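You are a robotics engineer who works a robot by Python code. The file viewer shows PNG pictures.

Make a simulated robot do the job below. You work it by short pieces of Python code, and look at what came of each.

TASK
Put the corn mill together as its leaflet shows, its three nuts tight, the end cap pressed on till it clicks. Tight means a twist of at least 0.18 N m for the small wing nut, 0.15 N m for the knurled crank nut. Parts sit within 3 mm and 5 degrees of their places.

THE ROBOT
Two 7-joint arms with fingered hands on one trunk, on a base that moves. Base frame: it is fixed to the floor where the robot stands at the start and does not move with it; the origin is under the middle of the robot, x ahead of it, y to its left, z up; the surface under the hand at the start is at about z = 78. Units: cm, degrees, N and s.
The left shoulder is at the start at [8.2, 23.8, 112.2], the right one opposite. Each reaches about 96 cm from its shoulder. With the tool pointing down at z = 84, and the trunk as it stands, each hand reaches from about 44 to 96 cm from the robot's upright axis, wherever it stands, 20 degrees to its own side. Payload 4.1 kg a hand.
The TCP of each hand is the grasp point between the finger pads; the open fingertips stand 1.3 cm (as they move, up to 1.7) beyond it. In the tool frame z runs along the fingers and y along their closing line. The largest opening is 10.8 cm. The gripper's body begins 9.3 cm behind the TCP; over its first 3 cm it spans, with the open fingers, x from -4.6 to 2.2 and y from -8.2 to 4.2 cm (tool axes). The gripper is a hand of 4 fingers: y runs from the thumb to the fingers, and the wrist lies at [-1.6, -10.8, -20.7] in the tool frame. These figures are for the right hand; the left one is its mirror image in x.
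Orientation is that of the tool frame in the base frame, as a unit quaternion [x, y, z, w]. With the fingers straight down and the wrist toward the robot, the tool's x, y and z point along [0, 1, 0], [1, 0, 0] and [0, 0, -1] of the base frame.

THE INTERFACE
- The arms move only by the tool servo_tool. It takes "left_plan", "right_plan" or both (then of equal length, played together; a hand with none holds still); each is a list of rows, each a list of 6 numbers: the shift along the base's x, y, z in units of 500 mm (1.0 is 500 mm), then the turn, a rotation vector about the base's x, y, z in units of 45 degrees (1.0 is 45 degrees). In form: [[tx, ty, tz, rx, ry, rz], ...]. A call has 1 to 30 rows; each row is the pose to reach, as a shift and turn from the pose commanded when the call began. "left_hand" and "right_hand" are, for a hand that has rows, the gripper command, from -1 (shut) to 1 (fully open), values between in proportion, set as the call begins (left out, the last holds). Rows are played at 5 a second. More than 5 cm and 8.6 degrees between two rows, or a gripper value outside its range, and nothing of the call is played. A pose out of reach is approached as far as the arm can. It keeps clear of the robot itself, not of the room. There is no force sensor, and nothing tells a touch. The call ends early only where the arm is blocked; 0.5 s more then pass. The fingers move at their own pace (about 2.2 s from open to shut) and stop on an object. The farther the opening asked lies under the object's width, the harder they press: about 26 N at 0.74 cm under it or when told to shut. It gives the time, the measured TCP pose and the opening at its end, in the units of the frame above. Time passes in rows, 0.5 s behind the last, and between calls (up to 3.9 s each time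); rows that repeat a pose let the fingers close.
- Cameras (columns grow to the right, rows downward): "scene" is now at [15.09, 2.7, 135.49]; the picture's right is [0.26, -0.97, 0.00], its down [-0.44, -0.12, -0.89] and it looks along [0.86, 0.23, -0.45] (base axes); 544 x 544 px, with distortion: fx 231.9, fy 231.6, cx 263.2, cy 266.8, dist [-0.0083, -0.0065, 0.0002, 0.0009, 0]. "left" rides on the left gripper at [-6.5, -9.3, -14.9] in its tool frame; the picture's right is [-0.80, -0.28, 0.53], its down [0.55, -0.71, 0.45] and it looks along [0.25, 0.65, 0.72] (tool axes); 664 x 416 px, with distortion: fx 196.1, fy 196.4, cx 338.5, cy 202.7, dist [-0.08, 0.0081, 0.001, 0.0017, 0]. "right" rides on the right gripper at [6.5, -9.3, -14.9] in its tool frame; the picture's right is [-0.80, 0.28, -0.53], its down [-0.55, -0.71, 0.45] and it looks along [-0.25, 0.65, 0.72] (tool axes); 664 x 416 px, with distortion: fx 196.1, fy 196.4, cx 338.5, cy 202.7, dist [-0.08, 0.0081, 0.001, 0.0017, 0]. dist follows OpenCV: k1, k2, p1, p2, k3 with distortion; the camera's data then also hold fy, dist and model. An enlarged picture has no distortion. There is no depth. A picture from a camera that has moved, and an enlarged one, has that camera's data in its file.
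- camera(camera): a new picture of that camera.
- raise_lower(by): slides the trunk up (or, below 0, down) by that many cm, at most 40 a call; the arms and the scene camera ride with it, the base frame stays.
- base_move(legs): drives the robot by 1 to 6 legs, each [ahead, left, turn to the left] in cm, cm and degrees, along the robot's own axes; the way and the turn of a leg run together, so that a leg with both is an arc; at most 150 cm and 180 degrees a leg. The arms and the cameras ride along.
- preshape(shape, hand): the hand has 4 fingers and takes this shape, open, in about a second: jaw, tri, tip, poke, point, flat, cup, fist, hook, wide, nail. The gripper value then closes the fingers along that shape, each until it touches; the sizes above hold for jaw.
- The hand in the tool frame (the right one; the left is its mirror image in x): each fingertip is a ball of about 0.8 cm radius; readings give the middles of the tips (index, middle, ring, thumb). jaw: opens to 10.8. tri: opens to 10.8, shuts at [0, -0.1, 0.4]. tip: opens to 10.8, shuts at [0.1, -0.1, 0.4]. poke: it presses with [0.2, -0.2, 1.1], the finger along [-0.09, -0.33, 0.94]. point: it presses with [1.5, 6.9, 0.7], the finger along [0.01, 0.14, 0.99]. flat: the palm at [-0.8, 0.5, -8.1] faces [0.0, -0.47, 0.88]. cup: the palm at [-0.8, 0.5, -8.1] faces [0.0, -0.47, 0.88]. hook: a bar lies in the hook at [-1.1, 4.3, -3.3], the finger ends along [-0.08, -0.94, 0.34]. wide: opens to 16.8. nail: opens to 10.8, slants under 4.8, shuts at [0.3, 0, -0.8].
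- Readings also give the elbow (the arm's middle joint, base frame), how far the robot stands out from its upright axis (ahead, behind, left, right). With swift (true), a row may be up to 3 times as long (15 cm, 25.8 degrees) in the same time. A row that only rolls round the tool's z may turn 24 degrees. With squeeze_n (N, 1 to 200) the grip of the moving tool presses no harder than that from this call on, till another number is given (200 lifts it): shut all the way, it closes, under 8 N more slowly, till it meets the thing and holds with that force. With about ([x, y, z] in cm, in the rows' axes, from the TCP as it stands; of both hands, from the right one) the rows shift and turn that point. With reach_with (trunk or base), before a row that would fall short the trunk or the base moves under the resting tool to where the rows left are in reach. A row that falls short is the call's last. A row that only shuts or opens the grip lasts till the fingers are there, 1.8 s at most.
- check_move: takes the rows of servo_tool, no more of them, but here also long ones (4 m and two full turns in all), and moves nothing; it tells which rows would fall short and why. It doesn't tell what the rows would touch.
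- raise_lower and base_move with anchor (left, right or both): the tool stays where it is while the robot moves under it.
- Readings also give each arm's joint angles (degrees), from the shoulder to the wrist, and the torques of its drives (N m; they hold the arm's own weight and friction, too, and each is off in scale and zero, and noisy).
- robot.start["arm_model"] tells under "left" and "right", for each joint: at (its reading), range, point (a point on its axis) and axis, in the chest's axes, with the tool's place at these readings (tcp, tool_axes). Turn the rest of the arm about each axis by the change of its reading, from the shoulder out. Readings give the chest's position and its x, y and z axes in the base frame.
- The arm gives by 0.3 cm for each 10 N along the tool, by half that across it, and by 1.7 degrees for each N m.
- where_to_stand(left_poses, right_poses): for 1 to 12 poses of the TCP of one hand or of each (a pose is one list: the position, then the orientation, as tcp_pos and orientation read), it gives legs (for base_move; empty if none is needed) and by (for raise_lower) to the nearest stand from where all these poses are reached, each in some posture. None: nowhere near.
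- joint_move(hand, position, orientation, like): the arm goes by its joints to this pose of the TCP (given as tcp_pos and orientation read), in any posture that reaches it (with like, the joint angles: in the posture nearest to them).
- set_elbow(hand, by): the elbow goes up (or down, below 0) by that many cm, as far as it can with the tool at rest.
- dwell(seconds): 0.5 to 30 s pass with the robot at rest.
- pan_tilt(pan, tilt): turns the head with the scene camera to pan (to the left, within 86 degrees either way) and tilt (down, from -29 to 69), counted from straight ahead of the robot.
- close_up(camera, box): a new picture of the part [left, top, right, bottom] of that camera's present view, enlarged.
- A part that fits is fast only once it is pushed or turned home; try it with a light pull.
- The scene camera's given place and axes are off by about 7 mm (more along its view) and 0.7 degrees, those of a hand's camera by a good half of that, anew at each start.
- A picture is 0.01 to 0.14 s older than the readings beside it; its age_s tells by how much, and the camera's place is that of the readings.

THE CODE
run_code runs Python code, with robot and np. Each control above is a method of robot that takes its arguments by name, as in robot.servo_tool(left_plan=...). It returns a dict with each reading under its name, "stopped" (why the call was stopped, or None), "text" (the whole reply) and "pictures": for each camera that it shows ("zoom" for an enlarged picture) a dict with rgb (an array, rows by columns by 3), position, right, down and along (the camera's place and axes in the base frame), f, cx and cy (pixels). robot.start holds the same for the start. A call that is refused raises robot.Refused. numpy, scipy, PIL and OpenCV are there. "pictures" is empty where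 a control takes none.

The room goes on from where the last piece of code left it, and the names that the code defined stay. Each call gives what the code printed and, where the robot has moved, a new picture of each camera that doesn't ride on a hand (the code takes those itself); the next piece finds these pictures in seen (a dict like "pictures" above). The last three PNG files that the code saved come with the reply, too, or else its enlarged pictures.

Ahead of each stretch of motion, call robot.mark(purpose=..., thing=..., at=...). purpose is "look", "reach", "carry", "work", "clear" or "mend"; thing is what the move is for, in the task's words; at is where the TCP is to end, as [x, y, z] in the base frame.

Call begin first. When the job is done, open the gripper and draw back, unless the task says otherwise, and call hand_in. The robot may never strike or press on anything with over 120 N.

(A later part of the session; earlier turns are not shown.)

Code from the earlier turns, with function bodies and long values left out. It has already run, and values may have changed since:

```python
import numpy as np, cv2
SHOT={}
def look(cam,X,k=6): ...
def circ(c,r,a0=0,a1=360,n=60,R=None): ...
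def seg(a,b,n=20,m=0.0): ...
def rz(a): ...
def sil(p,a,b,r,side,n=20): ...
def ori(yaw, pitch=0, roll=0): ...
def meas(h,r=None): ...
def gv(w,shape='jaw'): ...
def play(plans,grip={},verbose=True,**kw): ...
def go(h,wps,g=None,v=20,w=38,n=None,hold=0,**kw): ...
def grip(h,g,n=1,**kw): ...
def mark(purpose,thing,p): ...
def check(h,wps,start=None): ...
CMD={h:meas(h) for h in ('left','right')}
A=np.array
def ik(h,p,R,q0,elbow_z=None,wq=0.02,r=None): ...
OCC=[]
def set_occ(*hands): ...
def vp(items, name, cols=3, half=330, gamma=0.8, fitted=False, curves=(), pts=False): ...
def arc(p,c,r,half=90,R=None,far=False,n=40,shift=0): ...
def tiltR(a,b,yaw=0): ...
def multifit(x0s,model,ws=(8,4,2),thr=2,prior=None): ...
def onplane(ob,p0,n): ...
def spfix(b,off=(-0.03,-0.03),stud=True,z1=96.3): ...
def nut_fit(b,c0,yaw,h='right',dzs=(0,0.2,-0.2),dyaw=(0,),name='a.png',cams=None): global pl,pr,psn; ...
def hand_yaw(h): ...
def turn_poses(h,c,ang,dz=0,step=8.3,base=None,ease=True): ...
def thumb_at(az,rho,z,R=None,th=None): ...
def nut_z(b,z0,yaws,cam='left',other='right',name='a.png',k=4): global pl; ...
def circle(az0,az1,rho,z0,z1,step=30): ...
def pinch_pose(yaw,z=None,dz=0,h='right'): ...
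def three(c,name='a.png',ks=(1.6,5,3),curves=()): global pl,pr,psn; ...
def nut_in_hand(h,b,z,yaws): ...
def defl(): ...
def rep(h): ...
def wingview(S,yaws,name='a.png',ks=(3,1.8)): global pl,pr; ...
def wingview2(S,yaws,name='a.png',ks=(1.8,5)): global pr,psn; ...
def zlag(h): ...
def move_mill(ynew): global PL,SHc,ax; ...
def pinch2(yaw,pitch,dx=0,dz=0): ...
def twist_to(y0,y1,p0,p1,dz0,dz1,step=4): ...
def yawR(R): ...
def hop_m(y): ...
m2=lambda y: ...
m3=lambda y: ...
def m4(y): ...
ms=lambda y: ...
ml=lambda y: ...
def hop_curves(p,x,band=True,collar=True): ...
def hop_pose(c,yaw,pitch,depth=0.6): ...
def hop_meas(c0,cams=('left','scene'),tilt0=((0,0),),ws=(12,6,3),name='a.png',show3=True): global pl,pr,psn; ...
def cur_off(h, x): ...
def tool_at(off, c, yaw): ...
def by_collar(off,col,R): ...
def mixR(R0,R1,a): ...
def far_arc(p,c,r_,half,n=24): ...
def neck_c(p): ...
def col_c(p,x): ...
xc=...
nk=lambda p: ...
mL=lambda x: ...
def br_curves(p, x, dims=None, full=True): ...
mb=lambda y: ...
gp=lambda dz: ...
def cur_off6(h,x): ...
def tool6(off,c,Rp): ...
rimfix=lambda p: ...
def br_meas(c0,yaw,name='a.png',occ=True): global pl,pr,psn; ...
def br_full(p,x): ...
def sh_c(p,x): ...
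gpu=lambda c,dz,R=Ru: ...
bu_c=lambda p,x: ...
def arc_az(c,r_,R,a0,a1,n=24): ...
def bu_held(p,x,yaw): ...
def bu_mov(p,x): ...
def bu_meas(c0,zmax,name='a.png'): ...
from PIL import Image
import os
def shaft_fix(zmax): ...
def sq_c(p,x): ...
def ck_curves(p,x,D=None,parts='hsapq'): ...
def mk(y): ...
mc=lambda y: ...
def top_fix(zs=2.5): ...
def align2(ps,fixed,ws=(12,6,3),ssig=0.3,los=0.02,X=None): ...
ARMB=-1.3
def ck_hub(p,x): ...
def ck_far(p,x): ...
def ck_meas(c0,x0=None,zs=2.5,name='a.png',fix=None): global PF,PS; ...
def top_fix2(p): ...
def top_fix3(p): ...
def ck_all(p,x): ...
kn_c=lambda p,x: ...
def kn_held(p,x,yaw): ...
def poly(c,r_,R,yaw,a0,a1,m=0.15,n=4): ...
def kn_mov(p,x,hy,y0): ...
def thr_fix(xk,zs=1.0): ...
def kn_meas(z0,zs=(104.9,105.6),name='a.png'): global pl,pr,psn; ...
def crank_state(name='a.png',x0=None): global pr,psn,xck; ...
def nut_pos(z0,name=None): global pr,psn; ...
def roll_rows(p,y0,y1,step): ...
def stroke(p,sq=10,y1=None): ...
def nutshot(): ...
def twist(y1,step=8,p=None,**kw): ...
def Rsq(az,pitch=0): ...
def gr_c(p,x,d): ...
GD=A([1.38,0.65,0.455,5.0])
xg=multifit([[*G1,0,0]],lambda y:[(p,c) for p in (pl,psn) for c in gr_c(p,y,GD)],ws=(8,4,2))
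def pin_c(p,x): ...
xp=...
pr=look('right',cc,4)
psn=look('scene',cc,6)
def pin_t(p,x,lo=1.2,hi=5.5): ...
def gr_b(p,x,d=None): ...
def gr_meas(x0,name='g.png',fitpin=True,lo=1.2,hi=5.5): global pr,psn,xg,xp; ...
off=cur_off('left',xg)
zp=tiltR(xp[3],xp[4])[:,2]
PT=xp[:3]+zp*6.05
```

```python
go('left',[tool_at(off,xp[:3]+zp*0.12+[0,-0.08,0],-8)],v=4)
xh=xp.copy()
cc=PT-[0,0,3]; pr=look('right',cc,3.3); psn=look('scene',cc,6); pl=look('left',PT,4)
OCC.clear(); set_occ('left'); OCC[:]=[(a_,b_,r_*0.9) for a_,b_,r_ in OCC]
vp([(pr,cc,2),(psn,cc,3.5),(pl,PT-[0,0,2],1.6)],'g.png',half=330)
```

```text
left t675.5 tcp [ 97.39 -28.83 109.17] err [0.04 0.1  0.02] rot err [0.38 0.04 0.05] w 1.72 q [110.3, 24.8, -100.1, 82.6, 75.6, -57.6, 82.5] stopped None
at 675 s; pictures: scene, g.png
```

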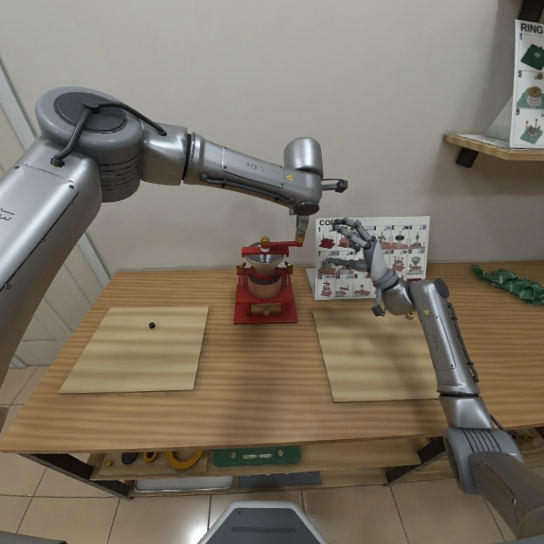

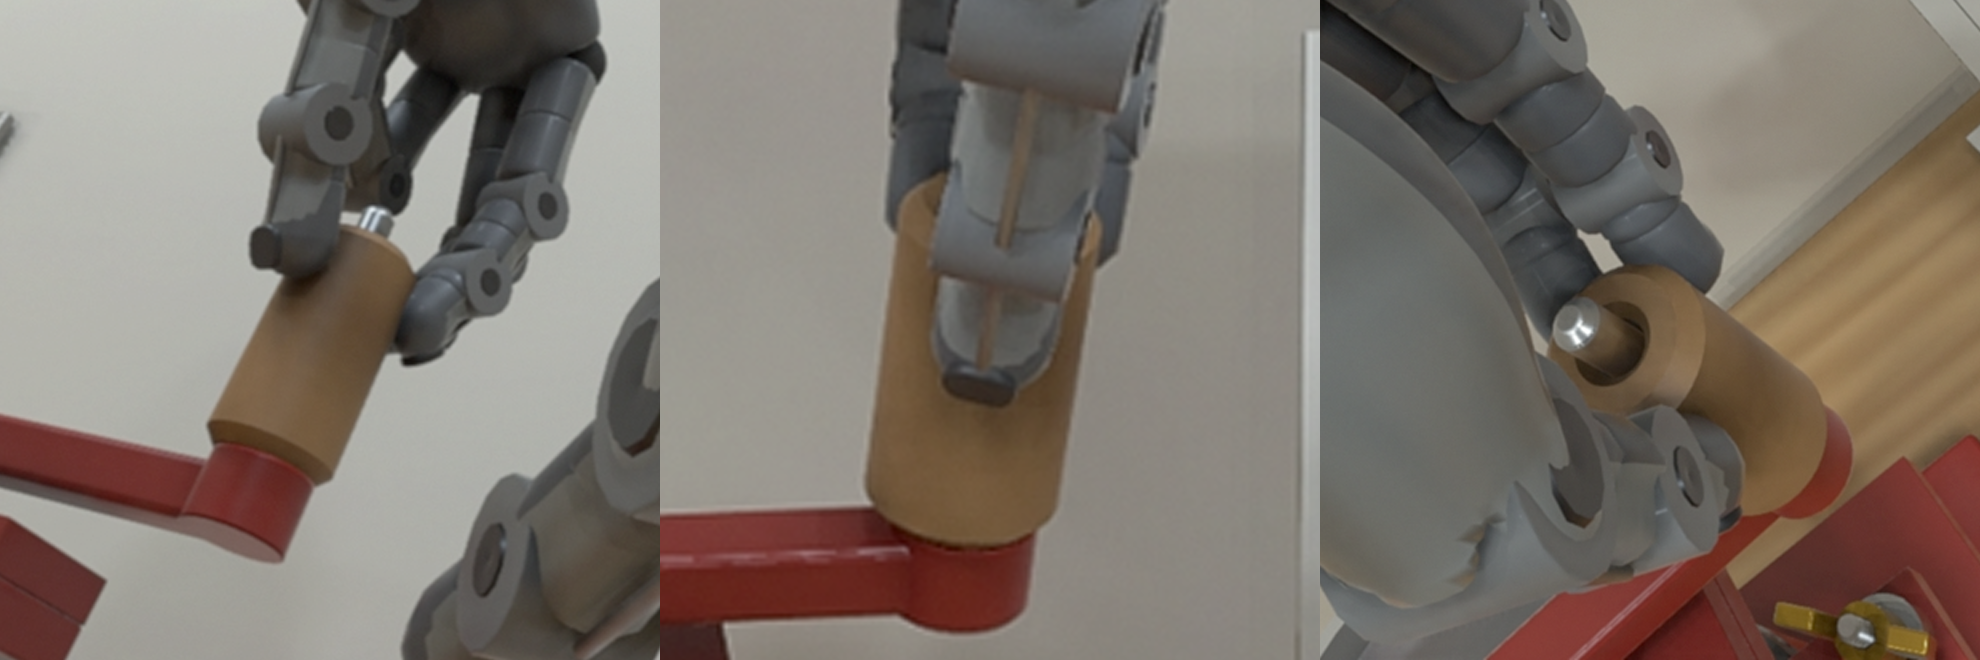

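```python
p0,R0=CMD['left']
p1=p0+[-0.45,0,-0.08]
mark('carry','wooden grip',p1)
go('left',[(p1,R0)],v=1.5)
mark('clear','wooden grip',p1+[0,0,4.5])
play({'left':[(p1,R0)]*3+[(p1+[0,0,d],R0) for d in (0.3,1.0,2.0)]},{'left':gv(4.2,'tri')},verbose=False,squeeze_n=200)
C0=A([85.0,19.28,80.0]); Rc=ori(5)
mark('reach','end cap',C0+[0,0,3.5])
go('left',[(p1+[0,0.5,4.8],R0),(A([92,-12,113]),ori(-3)),(A([86,15,95]),ori(4)),(C0+[0,0,3.5],Rc)],g=gv(3.4,'tri'),v=22,w=35)
pl=look('left',C0-[0,0,0.5],6); psn=look('scene',C0-[0,0,0.5],6); pr=look('right',PT-[0,0,3],3.3)
vp([(pl,C0-[0,0,0.5],3.5),(psn,C0-[0,0,0.5],6),(pr,PT-[0,0,3],2)],'g.png',half=330,curves=[circ(C0,0.92)])
```

```text
left t676.6 tcp [ 96.92 -28.8  109.06] err [ 0.03  0.12 -0.01] rot err [0.22 0.09 0.05] w 1.75 q [110.4, 25.2, -100.0, 83.9, 75.1, -57.8, 83.5] stopped None
left t684.0 tcp [84.97 19.39 83.47] err [-0.03  0.11 -0.03] rot err [0.12 0.23 0.06] w 3.53 q [73.0, 76.9, -112.3, 112.7, 21.3, -39.4, 101.8] stopped None
at 684 s; pictures: scene, g.png
```

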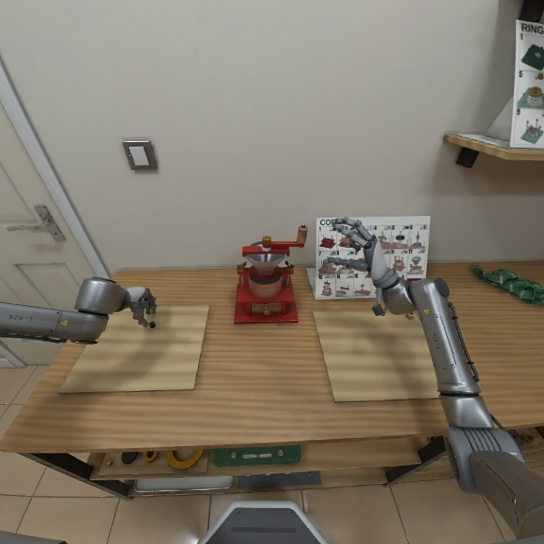

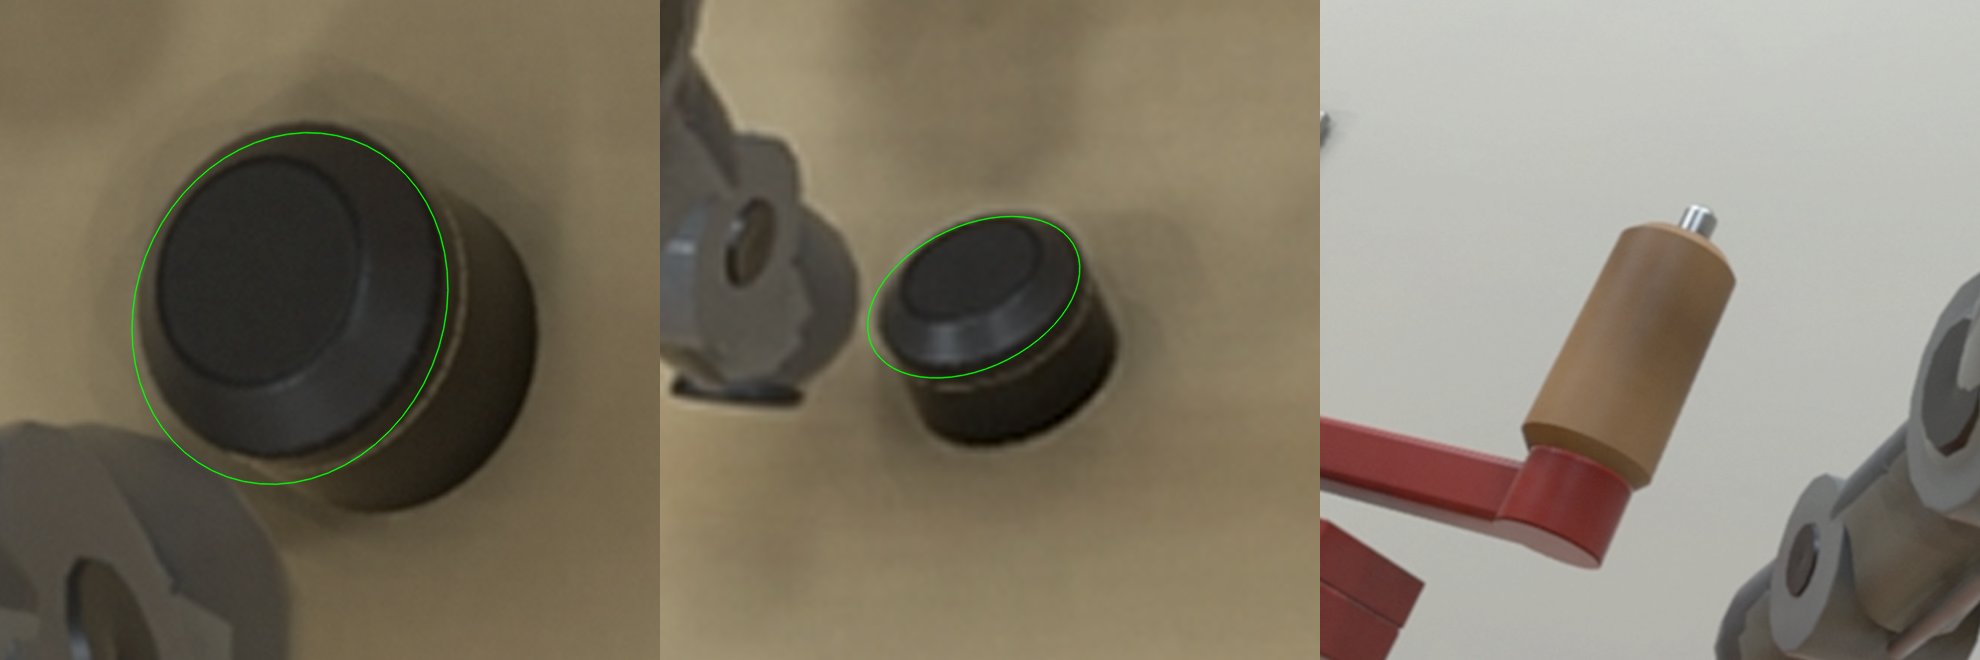

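```python
OCC.clear(); set_occ('left')
def cap_c(p,x,d):
    # x[:3] = centre of the cap's lower face
    ro,h1,r2,h2,r3,h3=d; c=A(x[:3]); R=tiltR(x[3],x[4]); z=R[:,2]
    return [arc(p,c+z*0.03,ro,70,R,n=24),circ(c+z*h3,r3,R=R,n=30),arc(p,c+z*h2,r2,70,R,n=24)]+[sil(p,c+z*0.15,c+z*(h1-0.1),ro,s,n=10) for s in (1,-1)]
y=multifit([[85.0+a,19.25+b,0.9,0.85,1.2,0.58,1.45] for a in (0,0.08) for b in (0,-0.08)],lambda y:[(p,c) for p in (pl,psn) for c in cap_c(p,[y[0],y[1],78.8,0,0],[y[2],1.0,*y[3:]])],ws=(10,5,2),thr=1.2)
vp([(pl,C0-[0,0,0.5],3.5),(psn,C0-[0,0,0.5],6)],'g.png',half=330,fitted=True); ycap=y
OCC.clear()
def crank_end(name='c.png',x0=None):
    global pr,psn,xe
    cc=A([97.2,-27,106.5]); pr=look('right',cc,3); psn=look('scene',cc-[0,-3,1],6); OCC.clear(); set_occ('left','right'); OCC[:]=[(a_,b_,r_*0.9) for a_,b_,r_ in OCC]
    def mdl(p,x):
        c=A(x[:3]); R=tiltR(x[3],x[4])@rz(x[5]); z=R[:,2]; f=lambda a,b,z=0:c+R@A([a,b,z]); c2=f(0,-10.5,-0.02); o,_=p.pose()
        out=[sil(p,c2+z*0.5,c2+z*4.0,1.38,s) for s in (1,-1)]+[sil(p,c+z*0.2,c+z*1.2,1.28,s,n=10) for s in (1,-1)]
        out+=[seg(f(-0.62,-1.8,ARMB),f(-0.62,-8.5,ARMB),20)] if o[2]>103 else [seg(f(0.62,-2.8,ARMB),f(0.62,-8.5,ARMB),20),seg(f(-0.62,-2.5,-0.22),f(-0.62,-8.5,-0.22),20)]
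        out+=[arc(p,c2-z*1.38,1.09,60,R,n=20),seg(f(0.62,-2.8,-0.22),f(0.62,-8,-0.22),20),arc_az(c-z*1.38,1.27,R,130,235,18)] if o[2]>103 else [arc(p,c2-z*1.38,1.09,70,R,far=True,n=20)]
        return out
    x0=xe if x0 is None else x0
    xe=multifit([A(x0)+[0,0,0,0,0,b] for b in (0,-2,2,4,6)],lambda x:[(p,c) for p in (pr,psn) for c in mdl(p,x)],ws=(10,5,2))
    R=tiltR(xe[3],xe[4])@rz(xe[5]); print('pin hub top',xe[:3]+R@A([0,-10.5,-0.02]),'pin top',xe[:3]+R@A([0,-10.5,6.03]))
    vp([(pr,cc+[0,3,0],1.6),(psn,cc+[0,3,0],2.3)],name,half=400,fitted=True)
crank_end(x0=A([96.55,-18.2,104.62,0.4,0,4]))
```

```text
fit [85.09 19.25  0.89  0.84  0.9   0.61  1.51] n 186 med px 0.26
fit [ 96.53 -18.35 104.61   0.9   -1.34   2.57] n 254 med px 0.36
pin hub top [ 97.   -28.84 104.43] pin top [ 96.86 -28.94 110.48]
at 684 s; pictures: g.png, c.png
```

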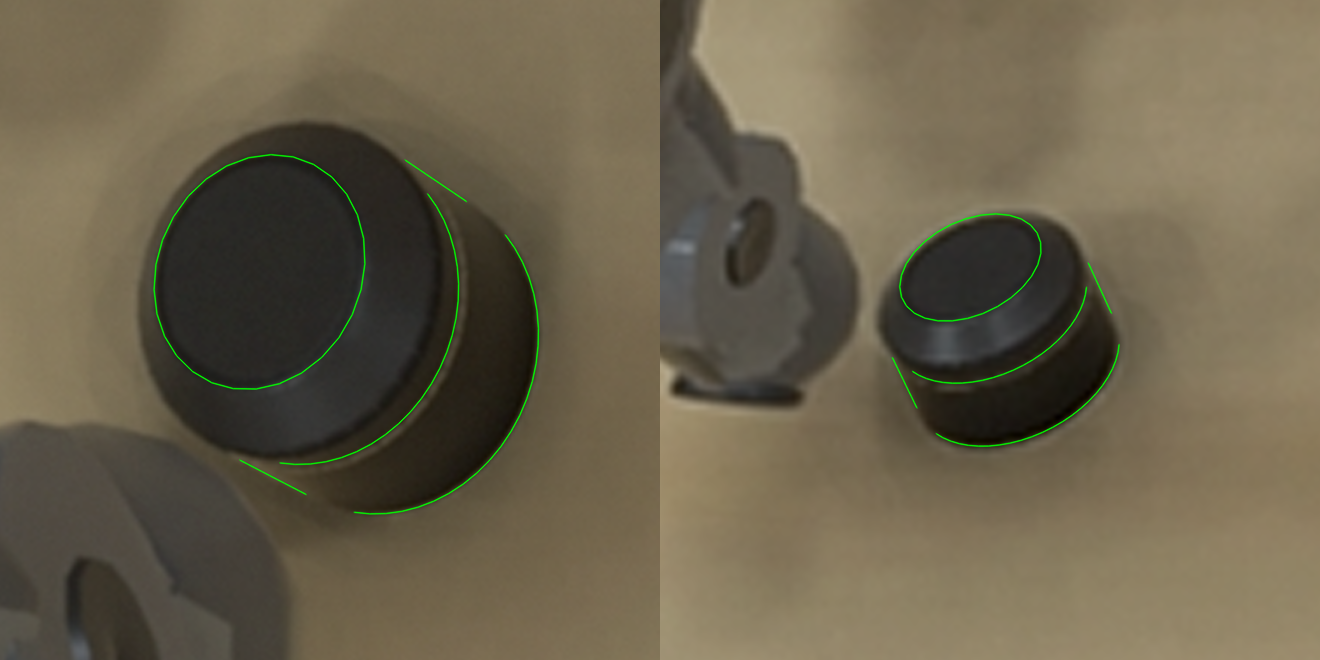

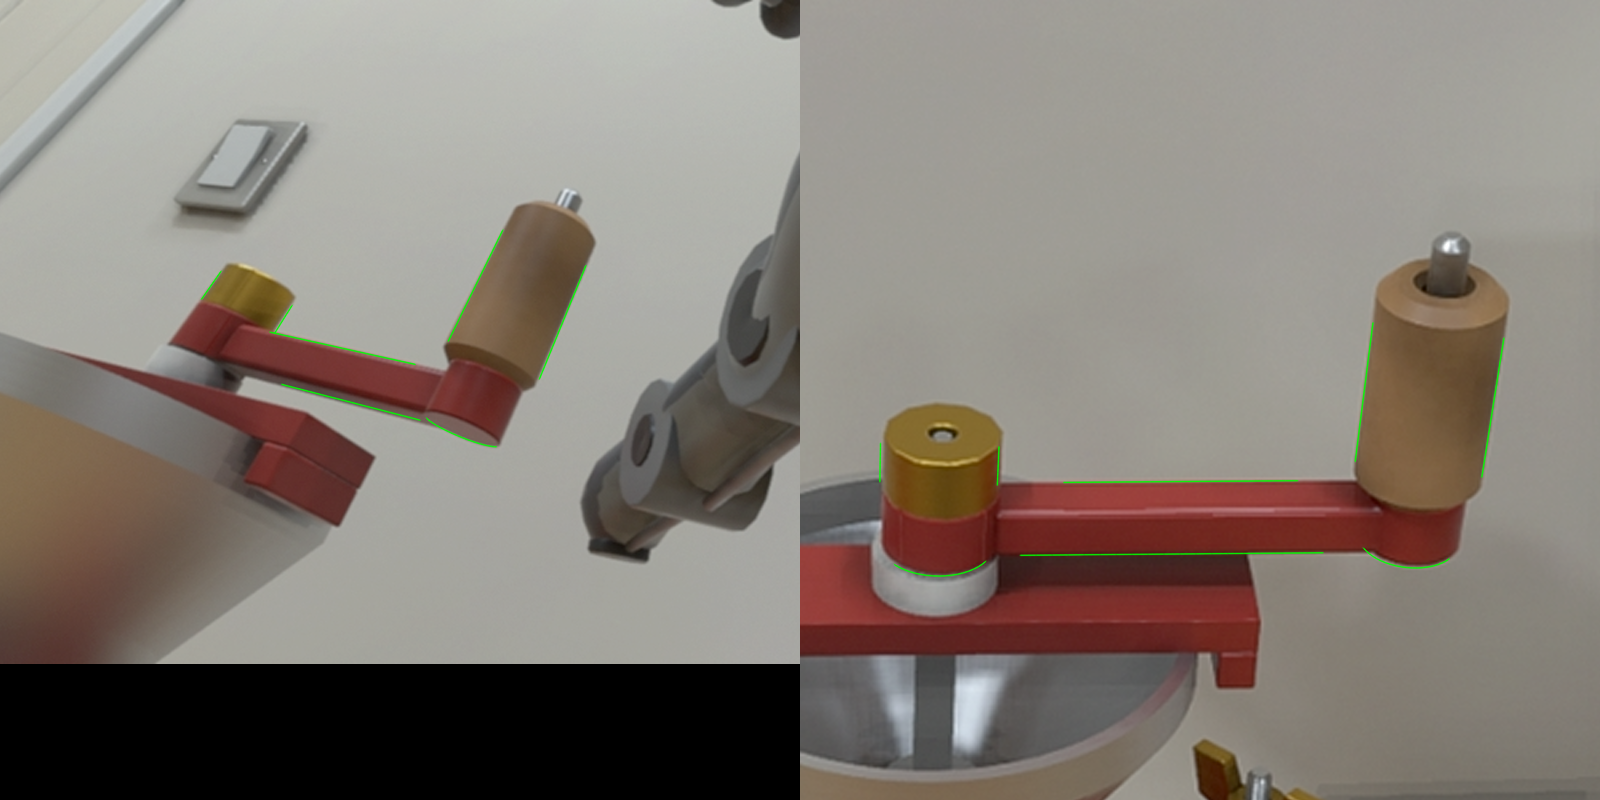

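```python
CB=A([85.09,19.25,78.8]); CD=[0.89,0.9,0.85,0.9,0.61,1.5]
pc=A([85.09,19.11,80.1])
mark('reach','end cap',pc)
go('left',[(pc,Rc)],v=4.5)
print(meas('left')[0]-CB)
grip('left',-1,n=3,squeeze_n=14); rep('left')
pl=look('left',CB+[0,0,0.8],6); psn=look('scene',CB+[0,0,0.8],6)
vp([(pl,CB+[0,0,0.8],2.2),(psn,CB+[0,0,0.8],5)],'g.png',half=400,curves=[circ(CB+[0,0,1.5],0.61),circ(CB,0.89)])
```

```text
left t685.6 tcp [85.   19.25 80.09] err [-0.09  0.14 -0.01] rot err [0.12 0.23 0.06] w 3.53 q [68.1, 74.1, -110.4, 109.0, 17.4, -38.7, 104.2] stopped None
[-0.09  0.    1.29]
left t687.7 tcp [85.01 19.24 80.1 ] err [-0.08  0.13  0.  ] rot err [0.12 0.23 0.06] w 0.91 q [68.1, 74.1, -110.4, 109.0, 17.4, -38.7, 104.2] stopped None
 yaw 5 w 0.91 [[-0.91, 1.06, 0.4], [0.95, 1.05, 0.37], [-0.03, -1.54, 0.25]] tq [-0.42, -0.71, -0.25, 0.11]
at 688 s; pictures: scene, g.png
```

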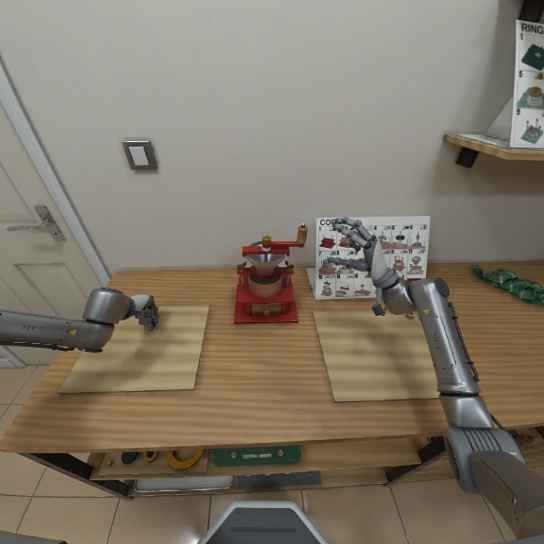

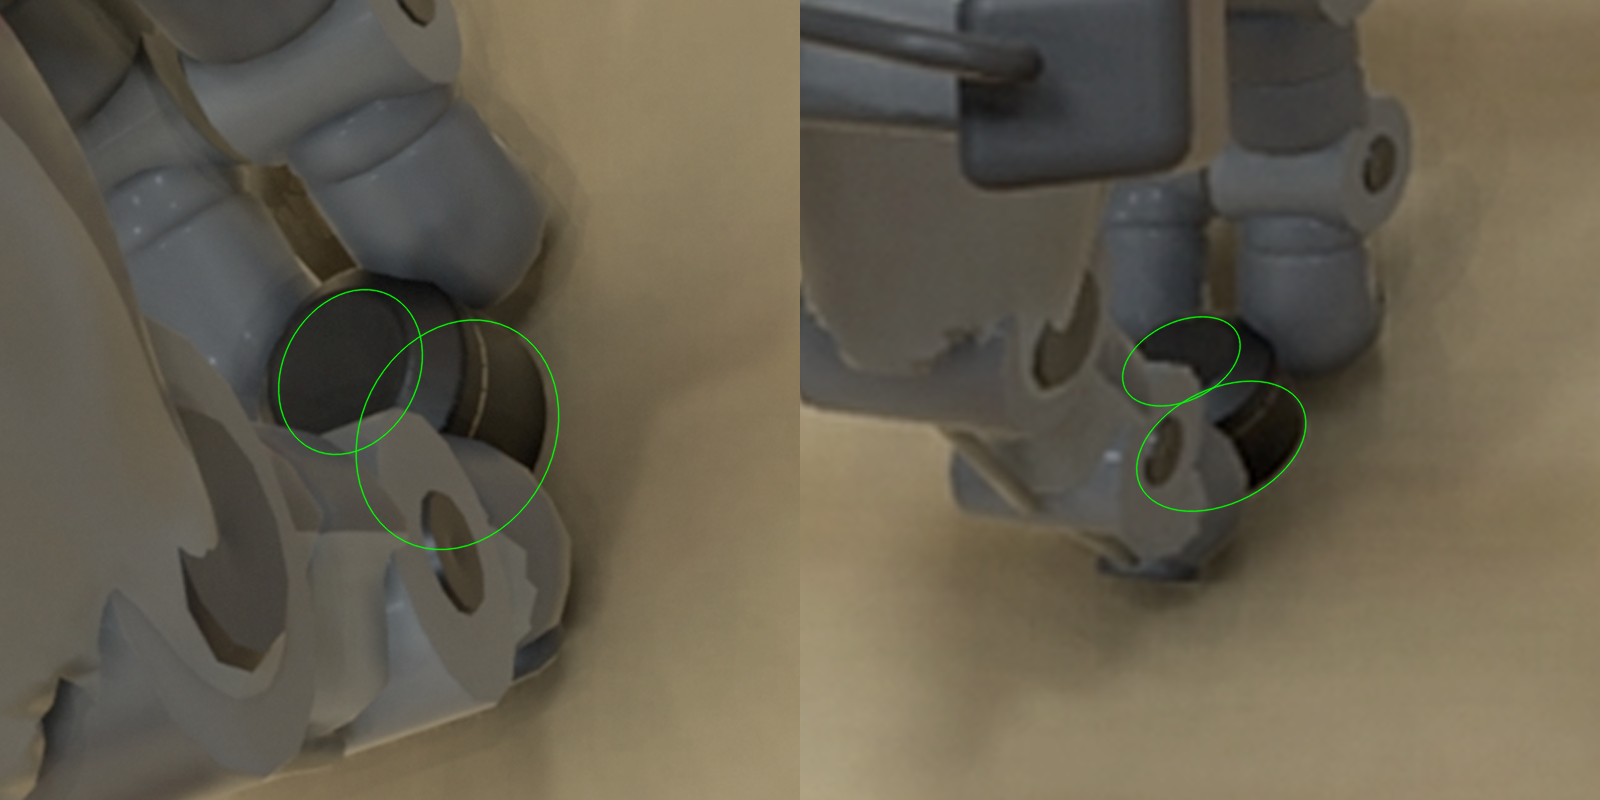

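```python
PT=A([96.93,-28.93,110.5]); YC=-65; Rh=ori(YC)
ph=PT+[0,-0.1,1.3+1.2]
wps=[(pc+[0,0,3],Rc),(A([86,15,96]),ori(-3)),(A([92,-10,113.5]),ori(-35)),(ph+[-0.6,3,0.7],ori(-60)),(ph,Rh)]
print(check('left',wps+[(ph-[0,0,3],Rh)])['text'][:200])
print(ik('left',ph,Rh,[110,25,-100,70,90,-60,20]))
```

```text
7 rows: every row is in reach
left fingertips at the last pose, as now bent (base frame): [[100.8, 7.4, 109.6], [102.2, 8.7, 109.6], [102.0, 11.2, 116.6], [99.6, 9.8, 109.7]]
every row is in reach
left fingertips at the last pose, as now bent (base frame): [[100.8, 7.4, 109.6], [102.2, 8.7, 109.6], [102.0, 11.2, 116.6], [99.6, 9.8, 109.7]]
(array([101.71,  26.35, -77.92,  66.41, 107.02, -55.44,  -4.92]), np.float64(0.0004099715062117597), np.float64(0.0012933428725181745), array([ 69.44,   5.63, 131.92]))
at 688 s; pictures: scene
```

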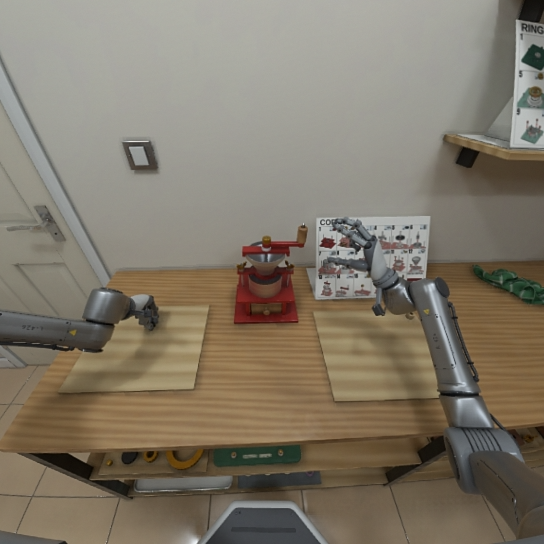

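```python
mark('carry','end cap',ph)
go('left',wps,v=20,w=35); rep('left')
cc=PT+[0,0,0.6]
pr=look('right',cc,6); psn=look('scene',cc,6); pl=look('left',cc,5)
vp([(pr,cc,2.6),(psn,cc,6),(pl,cc,2)],'g.png',half=330)
```

```text
left t691.8 tcp [ 96.93 -28.9  113.02] err [-0.    0.13  0.02] rot err [-0.    0.11  0.32] w 0.91 q [105.4, 27.7, -84.6, 68.3, 112.9, -51.1, -5.2] stopped None
 yaw -65 w 0.91 [[-0.91, 1.06, 0.4], [0.95, 1.05, 0.37], [-0.04, -1.43, 0.26]] tq [-4.02, -0.98, 0.78, 0.09]
at 692 s; pictures: scene, g.png
```

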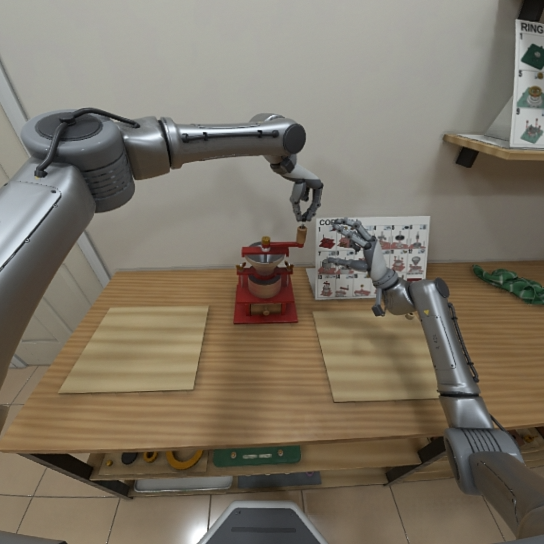

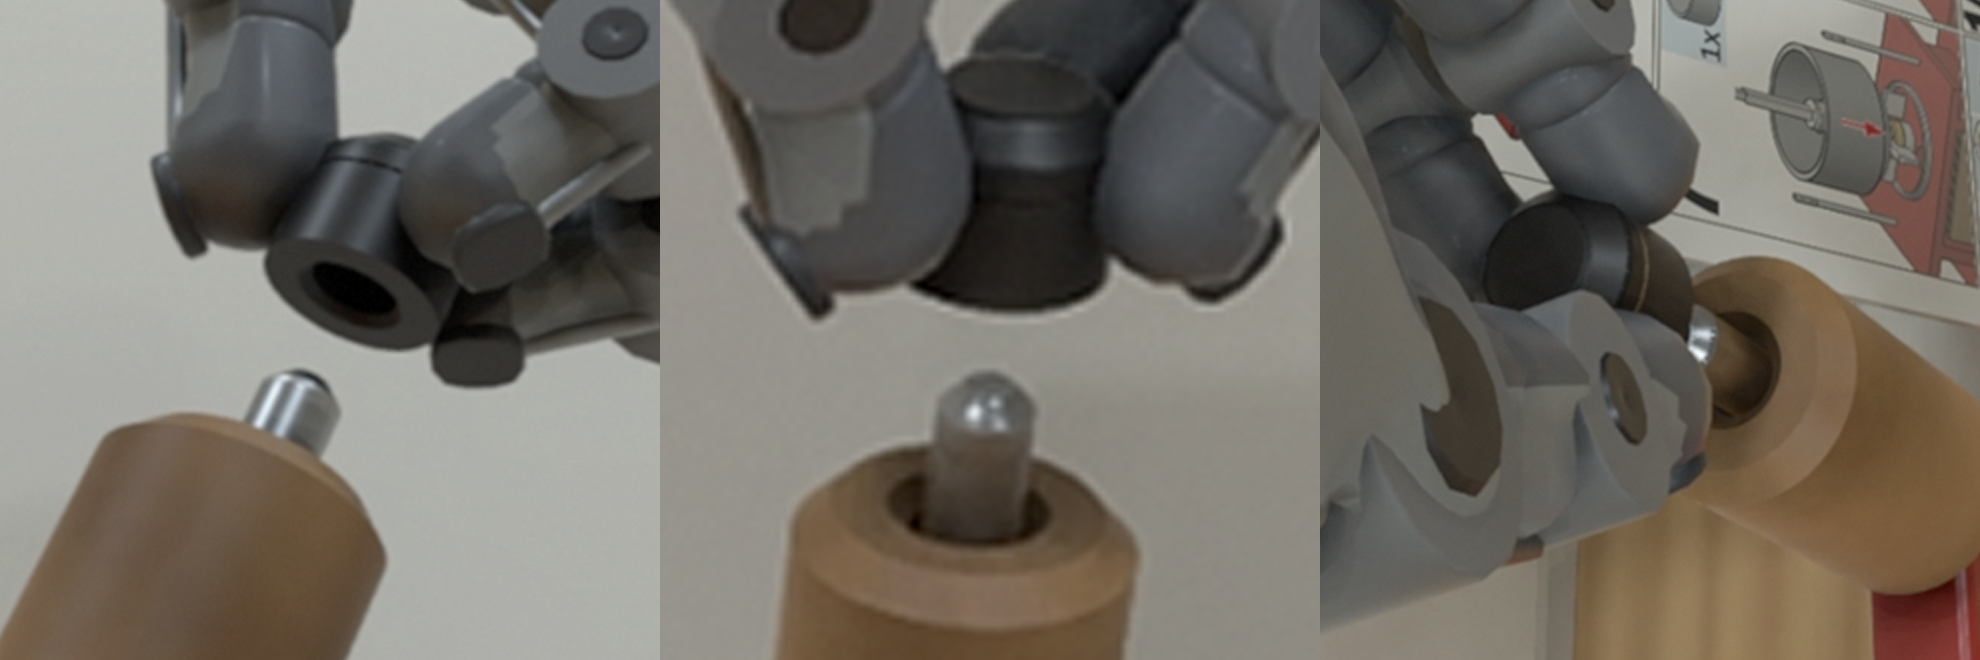

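```python
TP=A([0.8,-0.3])
def tip_c(p,x):
    c=A(x[:3]); R=tiltR(*TP); z=R[:,2]; o,_=p.pose()
    if o[2]<103: return [sil(p,c-z*0.28,c-z*0.6,0.39,s,n=10) for s in (1,-1)]+[arc(p,c,0.2,50,R,n=8),arc(p,c-z*0.2,0.39,70,R,n=12)]
    return [sil(p,c-z*0.3,c-z*0.8,0.39,s,n=12) for s in (1,-1)]+[arc(p,c,0.2,60,R,far=True,n=8)]
def cap_b(p,x):
    c=A(x[:3]); R=tiltR(x[3],x[4]); z=R[:,2]; o,_=p.pose()
    if o[2]<103: return [circ(c,0.89,R=R,n=48),circ(c,0.53,R=R,n=24),arc(p,c+z*0.92,0.88,45,R,n=14),arc(p,c+z*1.25,0.85,40,R,n=12)]
    if o[2]>140: return [arc(p,c+z*0.02,0.89,70,R,n=30),arc(p,c+z*1.5,0.61,60,R,n=16),arc(p,c+z*1.5,0.61,60,R,far=True,n=16),arc(p,c+z*1.25,0.85,35,R,n=12)]
def cap_meas(x0,name='g.png',fitpin=True):
    global pr,psn,PT,xc
    cc=PT+[0,0,0.4]; pr=look('right',cc,6); psn=look('scene',cc,6); OCC.clear()
    if fitpin:
        PT=multifit([PT+[a,b,0] for a in (-0.15,0,0.15) for b in (-0.1,0.1)],lambda y:[(p,c) for p in (pr,psn) for c in tip_c(p,y)],ws=(8,4,2),thr=1.5)
        align2([pr,psn],lambda p:tip_c(p,PT),ws=(4,2),X=PT)
    x0=A(x0,float)
    xc=multifit([x0+[e,f,d,0,0] for d in (0,-0.15,0.15) for e in (0,-0.15,0.15) for f in (-0.1,0.1)],lambda y:[(p,c) for p in (pr,psn) for c in cap_b(p,y)],ws=(8,4,2),thr=1.2,prior=lambda y:(y-x0)/A([1,1,1,8,8]))
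    ims=[]
    for p,k in zip((pr,psn),(3,7)):
        vp([(p,cc,k)],'t.png',cols=1,half=400,curves=cap_b(p,xc)+tip_c(p,PT)); ims.append(np.array(Image.open('t.png')))
    Image.fromarray(np.hstack(ims)).save(name); os.remove('t.png')
    z=tiltR(*TP)[:,2]; d=xc[:3]-PT; print('pin top',PT,'rel',d,'lateral',d-z*(d@z),'tilt',xc[3:]-TP)
cap_meas([96.95,-28.9,111.7,0,0])
```

```text
fit [ 96.9  -28.97 110.53] n 71 med px 0.21
fit [ 0. -0.  0.] n 44 med px 0.10
fit [ 0.08 -0.01  0.15] n 36 med px 0.28
fit [ 97.22 -28.74 111.69   2.23   1.22] n 160 med px 0.47
pin top [ 96.9  -28.97 110.53] rel [0.32 0.23 1.16] lateral [0.32 0.25 0.01] tilt [1.43 1.52]
at 692 s; pictures: g.png
```

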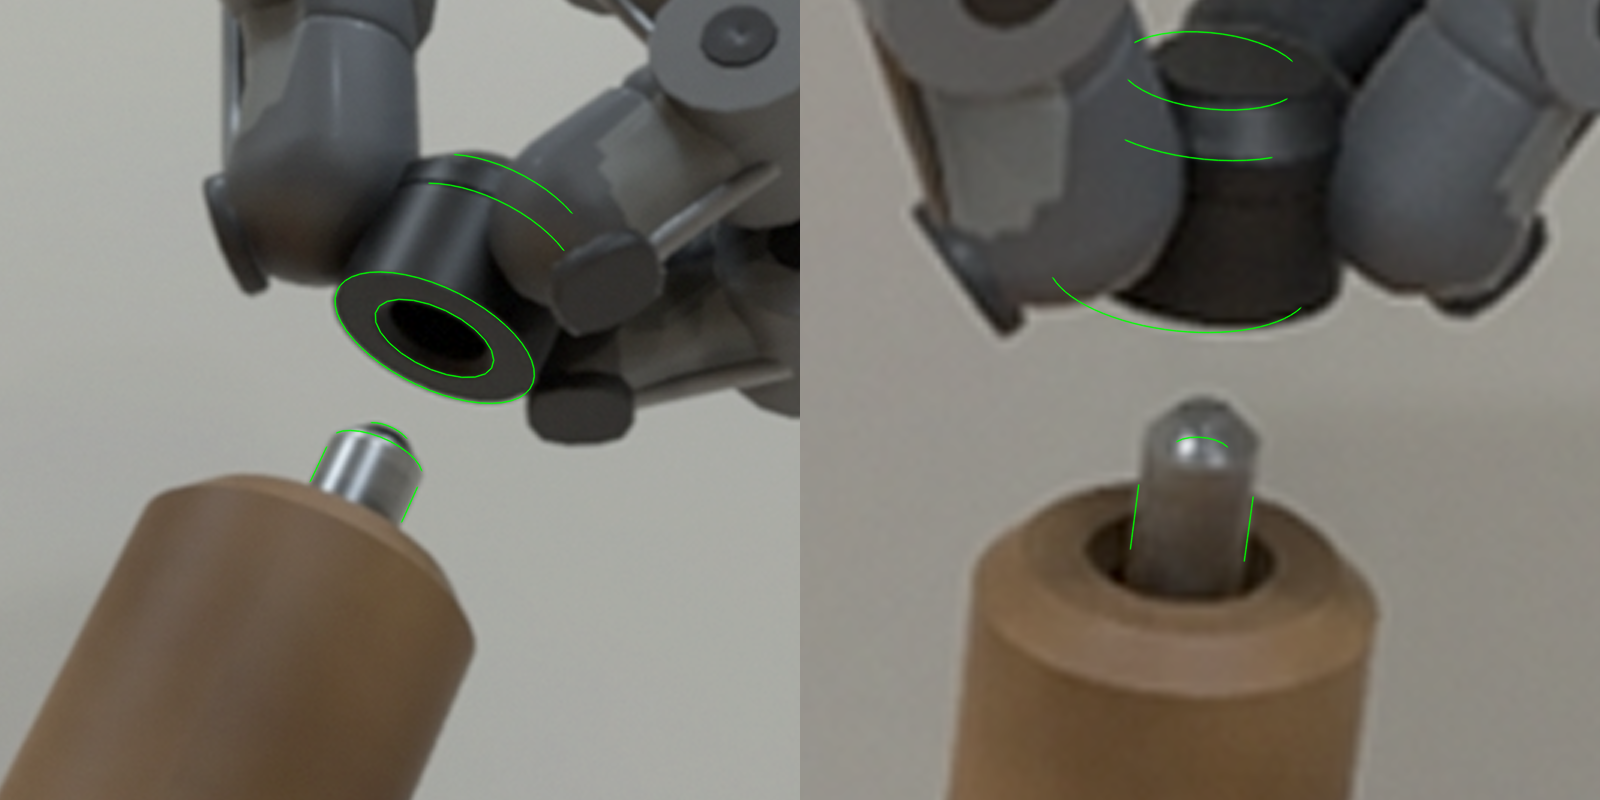

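```python
def two_step(x0,mdl,starts=(0,-0.15,0.15)):
    x=A(x0,float).copy(); dz=0
    for it in range(2):
        y=multifit([[x[1]+a,x[2]+dz+b] for a in starts for b in starts],lambda y:[(psn,c) for c in mdl(psn,A([x[0],y[0],y[1],*x[3:]]))],ws=(6,3,2),thr=1.2); x[1]=y[0]; zs=y[1]
        k=len(x)-3; xs=x.copy()
        y=multifit([[x[0]+a,x[2]+b,*x[3:]] for a in starts for b in starts],lambda y:[(pr,c) for c in mdl(pr,A([y[0],x[1],y[1],*y[2:]]))],ws=(6,3,2),thr=1.2,prior=(lambda y:(y[2:]-xs[3:])/5) if k else None); x[0]=y[0]; x[2]=y[1]; x[3:]=y[2:]
        dz=zs-x[2]
    return x,dz
def tip_c(p,x):
    c=A(x[:3]); R=tiltR(*TP); z=R[:,2]; o,_=p.pose()
    if o[2]<103: return [sil(p,c-z*0.28,c-z*0.6,0.39,s,n=10) for s in (1,-1)]+[arc(p,c,0.2,50,R,n=8),arc(p,c-z*0.2,0.39,70,R,n=12)]
    return [sil(p,c-z*0.25,c-z*0.6,0.385,s,n=12) for s in (1,-1)]+[arc(p,c,0.22,75,R,far=True,n=12)]
def cap_meas(x0,name='g.png',fitpin=True):
    global pr,psn,PT,xc
    cc=PT+[0,0,0.4]; pr=look('right',cc,6); psn=look('scene',cc,6); OCC.clear(); SHOT.pop(pr.shot,None); SHOT.pop(psn.shot,None); d1=0
    if fitpin: PT,d1=two_step(PT,tip_c)
    xc,d2=two_step(x0,cap_b)
    ims=[]
    for p,k,e1,e2 in zip((pr,psn),(3,7),(0,d1),(0,d2)):
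        vp([(p,cc,k)],'t.png',cols=1,half=400,curves=cap_b(p,xc+[0,0,e2,0,0])+tip_c(p,PT+[0,0,e1])); ims.append(np.array(Image.open('t.png')))
    Image.fromarray(np.hstack(ims)).save(name); os.remove('t.png')
    z=tiltR(*TP)[:,2]; d=xc[:3]-PT; print('pin top',PT,'rel',d,'lateral',d-z*(d@z),'tilt',xc[3:]-TP,'dz',d1,d2)
PT=A([96.9,-28.97,110.53]); cap_meas([97.0,-28.95,111.6,1.5,0])
```

```text
fit [-28.96 110.62] n 36 med px 0.08
fit [ 96.91 110.54] n 40 med px 0.14
fit [-28.96 110.62] n 36 med px 0.08
fit [ 96.9  110.54] n 40 med px 0.14
fit [-28.88 111.64] n 68 med px 0.41
fit [ 97.04 111.57   2.04   0.7 ] n 96 med px 0.27
fit [-28.88 111.61] n 69 med px 0.40
fit [ 97.04 111.57   2.05   0.71] n 96 med px 0.27
pin top [ 96.9  -28.96 110.54] rel [0.13 0.08 1.03] lateral [0.14 0.09 0.  ] tilt [1.25 1.01] dz 0.08477737495672955 0.041383751694809234
at 692 s; pictures: g.png
```

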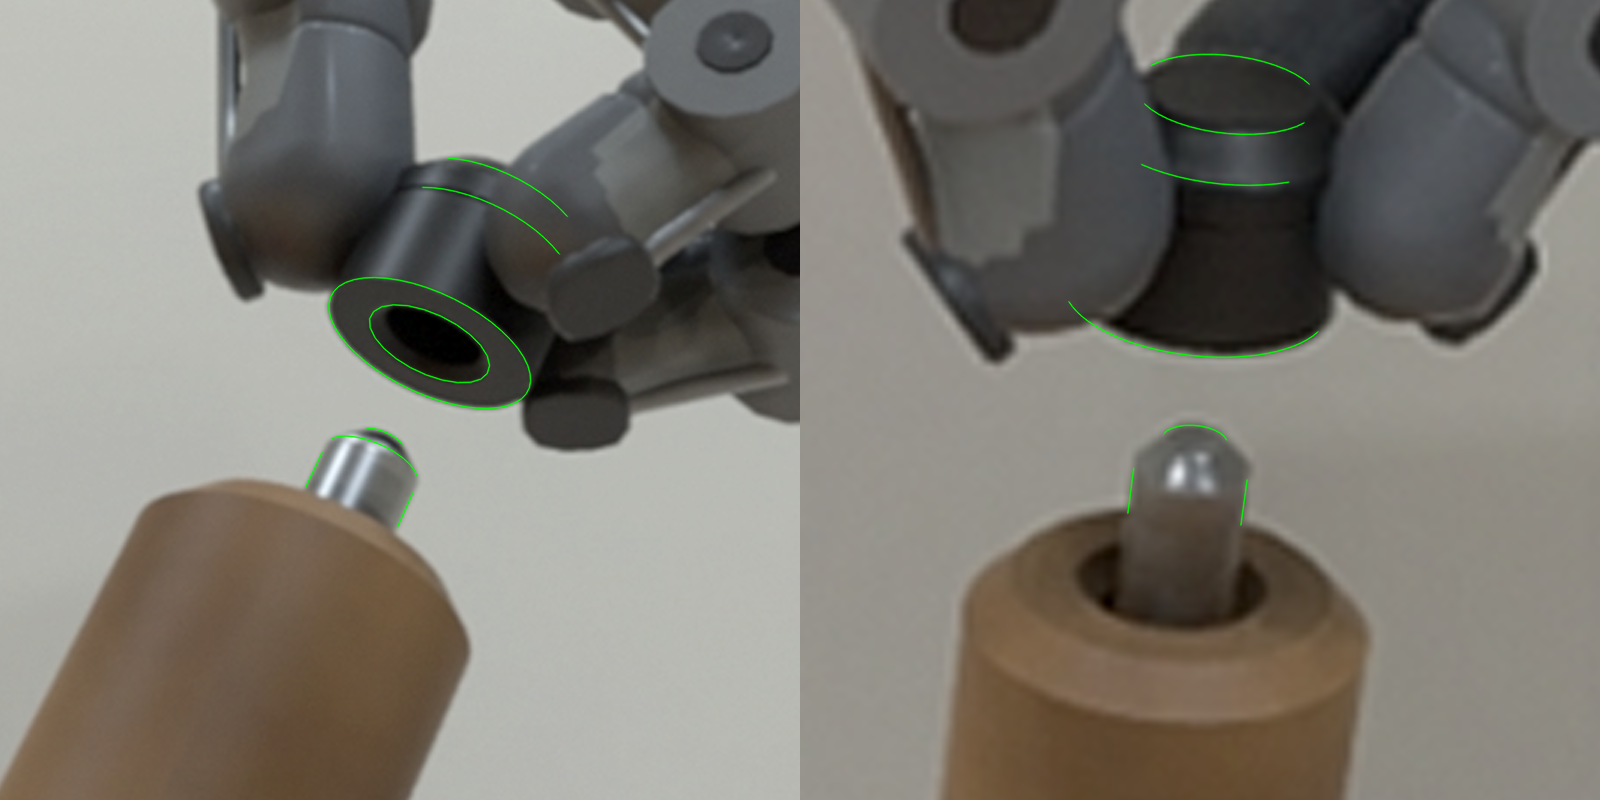

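```python
offc=cur_off('left',xc); zp=tiltR(*TP)[:,2]
def tool_to(off,c,yaw,tp):
    p,R=tool_at(off,c,yaw); T=tiltR(*tp); return (A(c)+T@(p-A(c)),T@R)
PT0=PT.copy()
mark('carry','end cap',tool_to(offc,PT0-zp*0.5,YC,TP)[0])
go('left',[tool_to(offc,PT0+zp*0.4,YC,TP),tool_to(offc,PT0-zp*0.5,YC,TP)],v=1.5); rep('left')
def cap_state(name='g.png',dz=None):
    global pr,psn,xc,xgt
    cc=PT0-[0,0,1.0]; pr=look('right',cc,6); psn=look('scene',cc,6); OCC.clear()
    def gtop(p,x):
        c=A(x[:3]); R=tiltR(*TP); z=R[:,2]; o,_=p.pose()
        return [sil(p,c-z*0.5,c-z*3.2,1.38,s) for s in (1,-1)]+[arc(p,c-z*0.25,1.38,70,R,n=24)]
    xgt,e1=two_step(xgt,gtop)
    def cb(p,x):
        c=A(x[:3]); R=tiltR(*TP); z=R[:,2]; o,_=p.pose()
        if o[2]<103: return [arc(p,c,0.89,60,R,n=24),arc(p,c+z*0.92,0.88,45,R,n=14)[:7],arc(p,c+z*1.25,0.85,40,R,n=12)[:6]]
        return cap_b(p,A([*c,*TP]))
    p_,R_=meas('left'); x0=CMD['left'][0]+CMD['left'][1]@offc[0] if dz is None else xgt+[0,0,dz]
    xc3,e2=two_step(x0,cb)
    ims=[]
    for p,k,a,b in zip((pr,psn),(2.6,6),(0,e1),(0,e2)):
        vp([(p,cc+[0,0,0.7],k)],'t.png',cols=1,half=400,curves=gtop(p,xgt+[0,0,a])+cb(p,xc3+[0,0,b])); ims.append(np.array(Image.open('t.png')))
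    Image.fromarray(np.hstack(ims)).save(name); os.remove('t.png')
    print('grip top',xgt,'cap',xc3,'rel',xc3-xgt,'gap by scene %.2f'%(xc3[2]+e2-xgt[2]-e1),'expected',x0)
xgt=PT0-zp*1.08
cap_state()
```

```text
left t694.5 tcp [ 96.75 -28.99 111.32] err [-0.02  0.08 -0.15] rot err [ 0.13 -0.05  0.08] w 0.85 q [105.1, 29.0, -87.1, 72.0, 111.9, -46.3, -3.6] stopped None
 yaw -65 w 0.85 [[-0.91, 1.06, 0.4], [0.88, 1.06, 0.35], [-0.04, -1.43, 0.26]] tq [-3.76, -0.99, 0.87, 0.17]
fit [-28.96 109.41] n 60 med px 0.16
fit [ 96.77 109.37] n 60 med px 0.24
fit [-28.94 109.49] n 60 med px 0.14
fit [ 96.8  109.39] n 60 med px 0.24
fit [-28.99 110.08] n 63 med px 0.41
fit [ 96.91 110.11] n 33 med px 0.18
fit [-28.99 110.07] n 64 med px 0.39
fit [ 96.91 110.11] n 33 med px 0.20
grip top [ 96.8  -28.94 109.39] cap [ 96.91 -28.99 110.11] rel [ 0.12 -0.06  0.71] gap by scene 0.58 expected [ 96.91 -28.96 110.04]
at 694 s; pictures: scene, g.png
```

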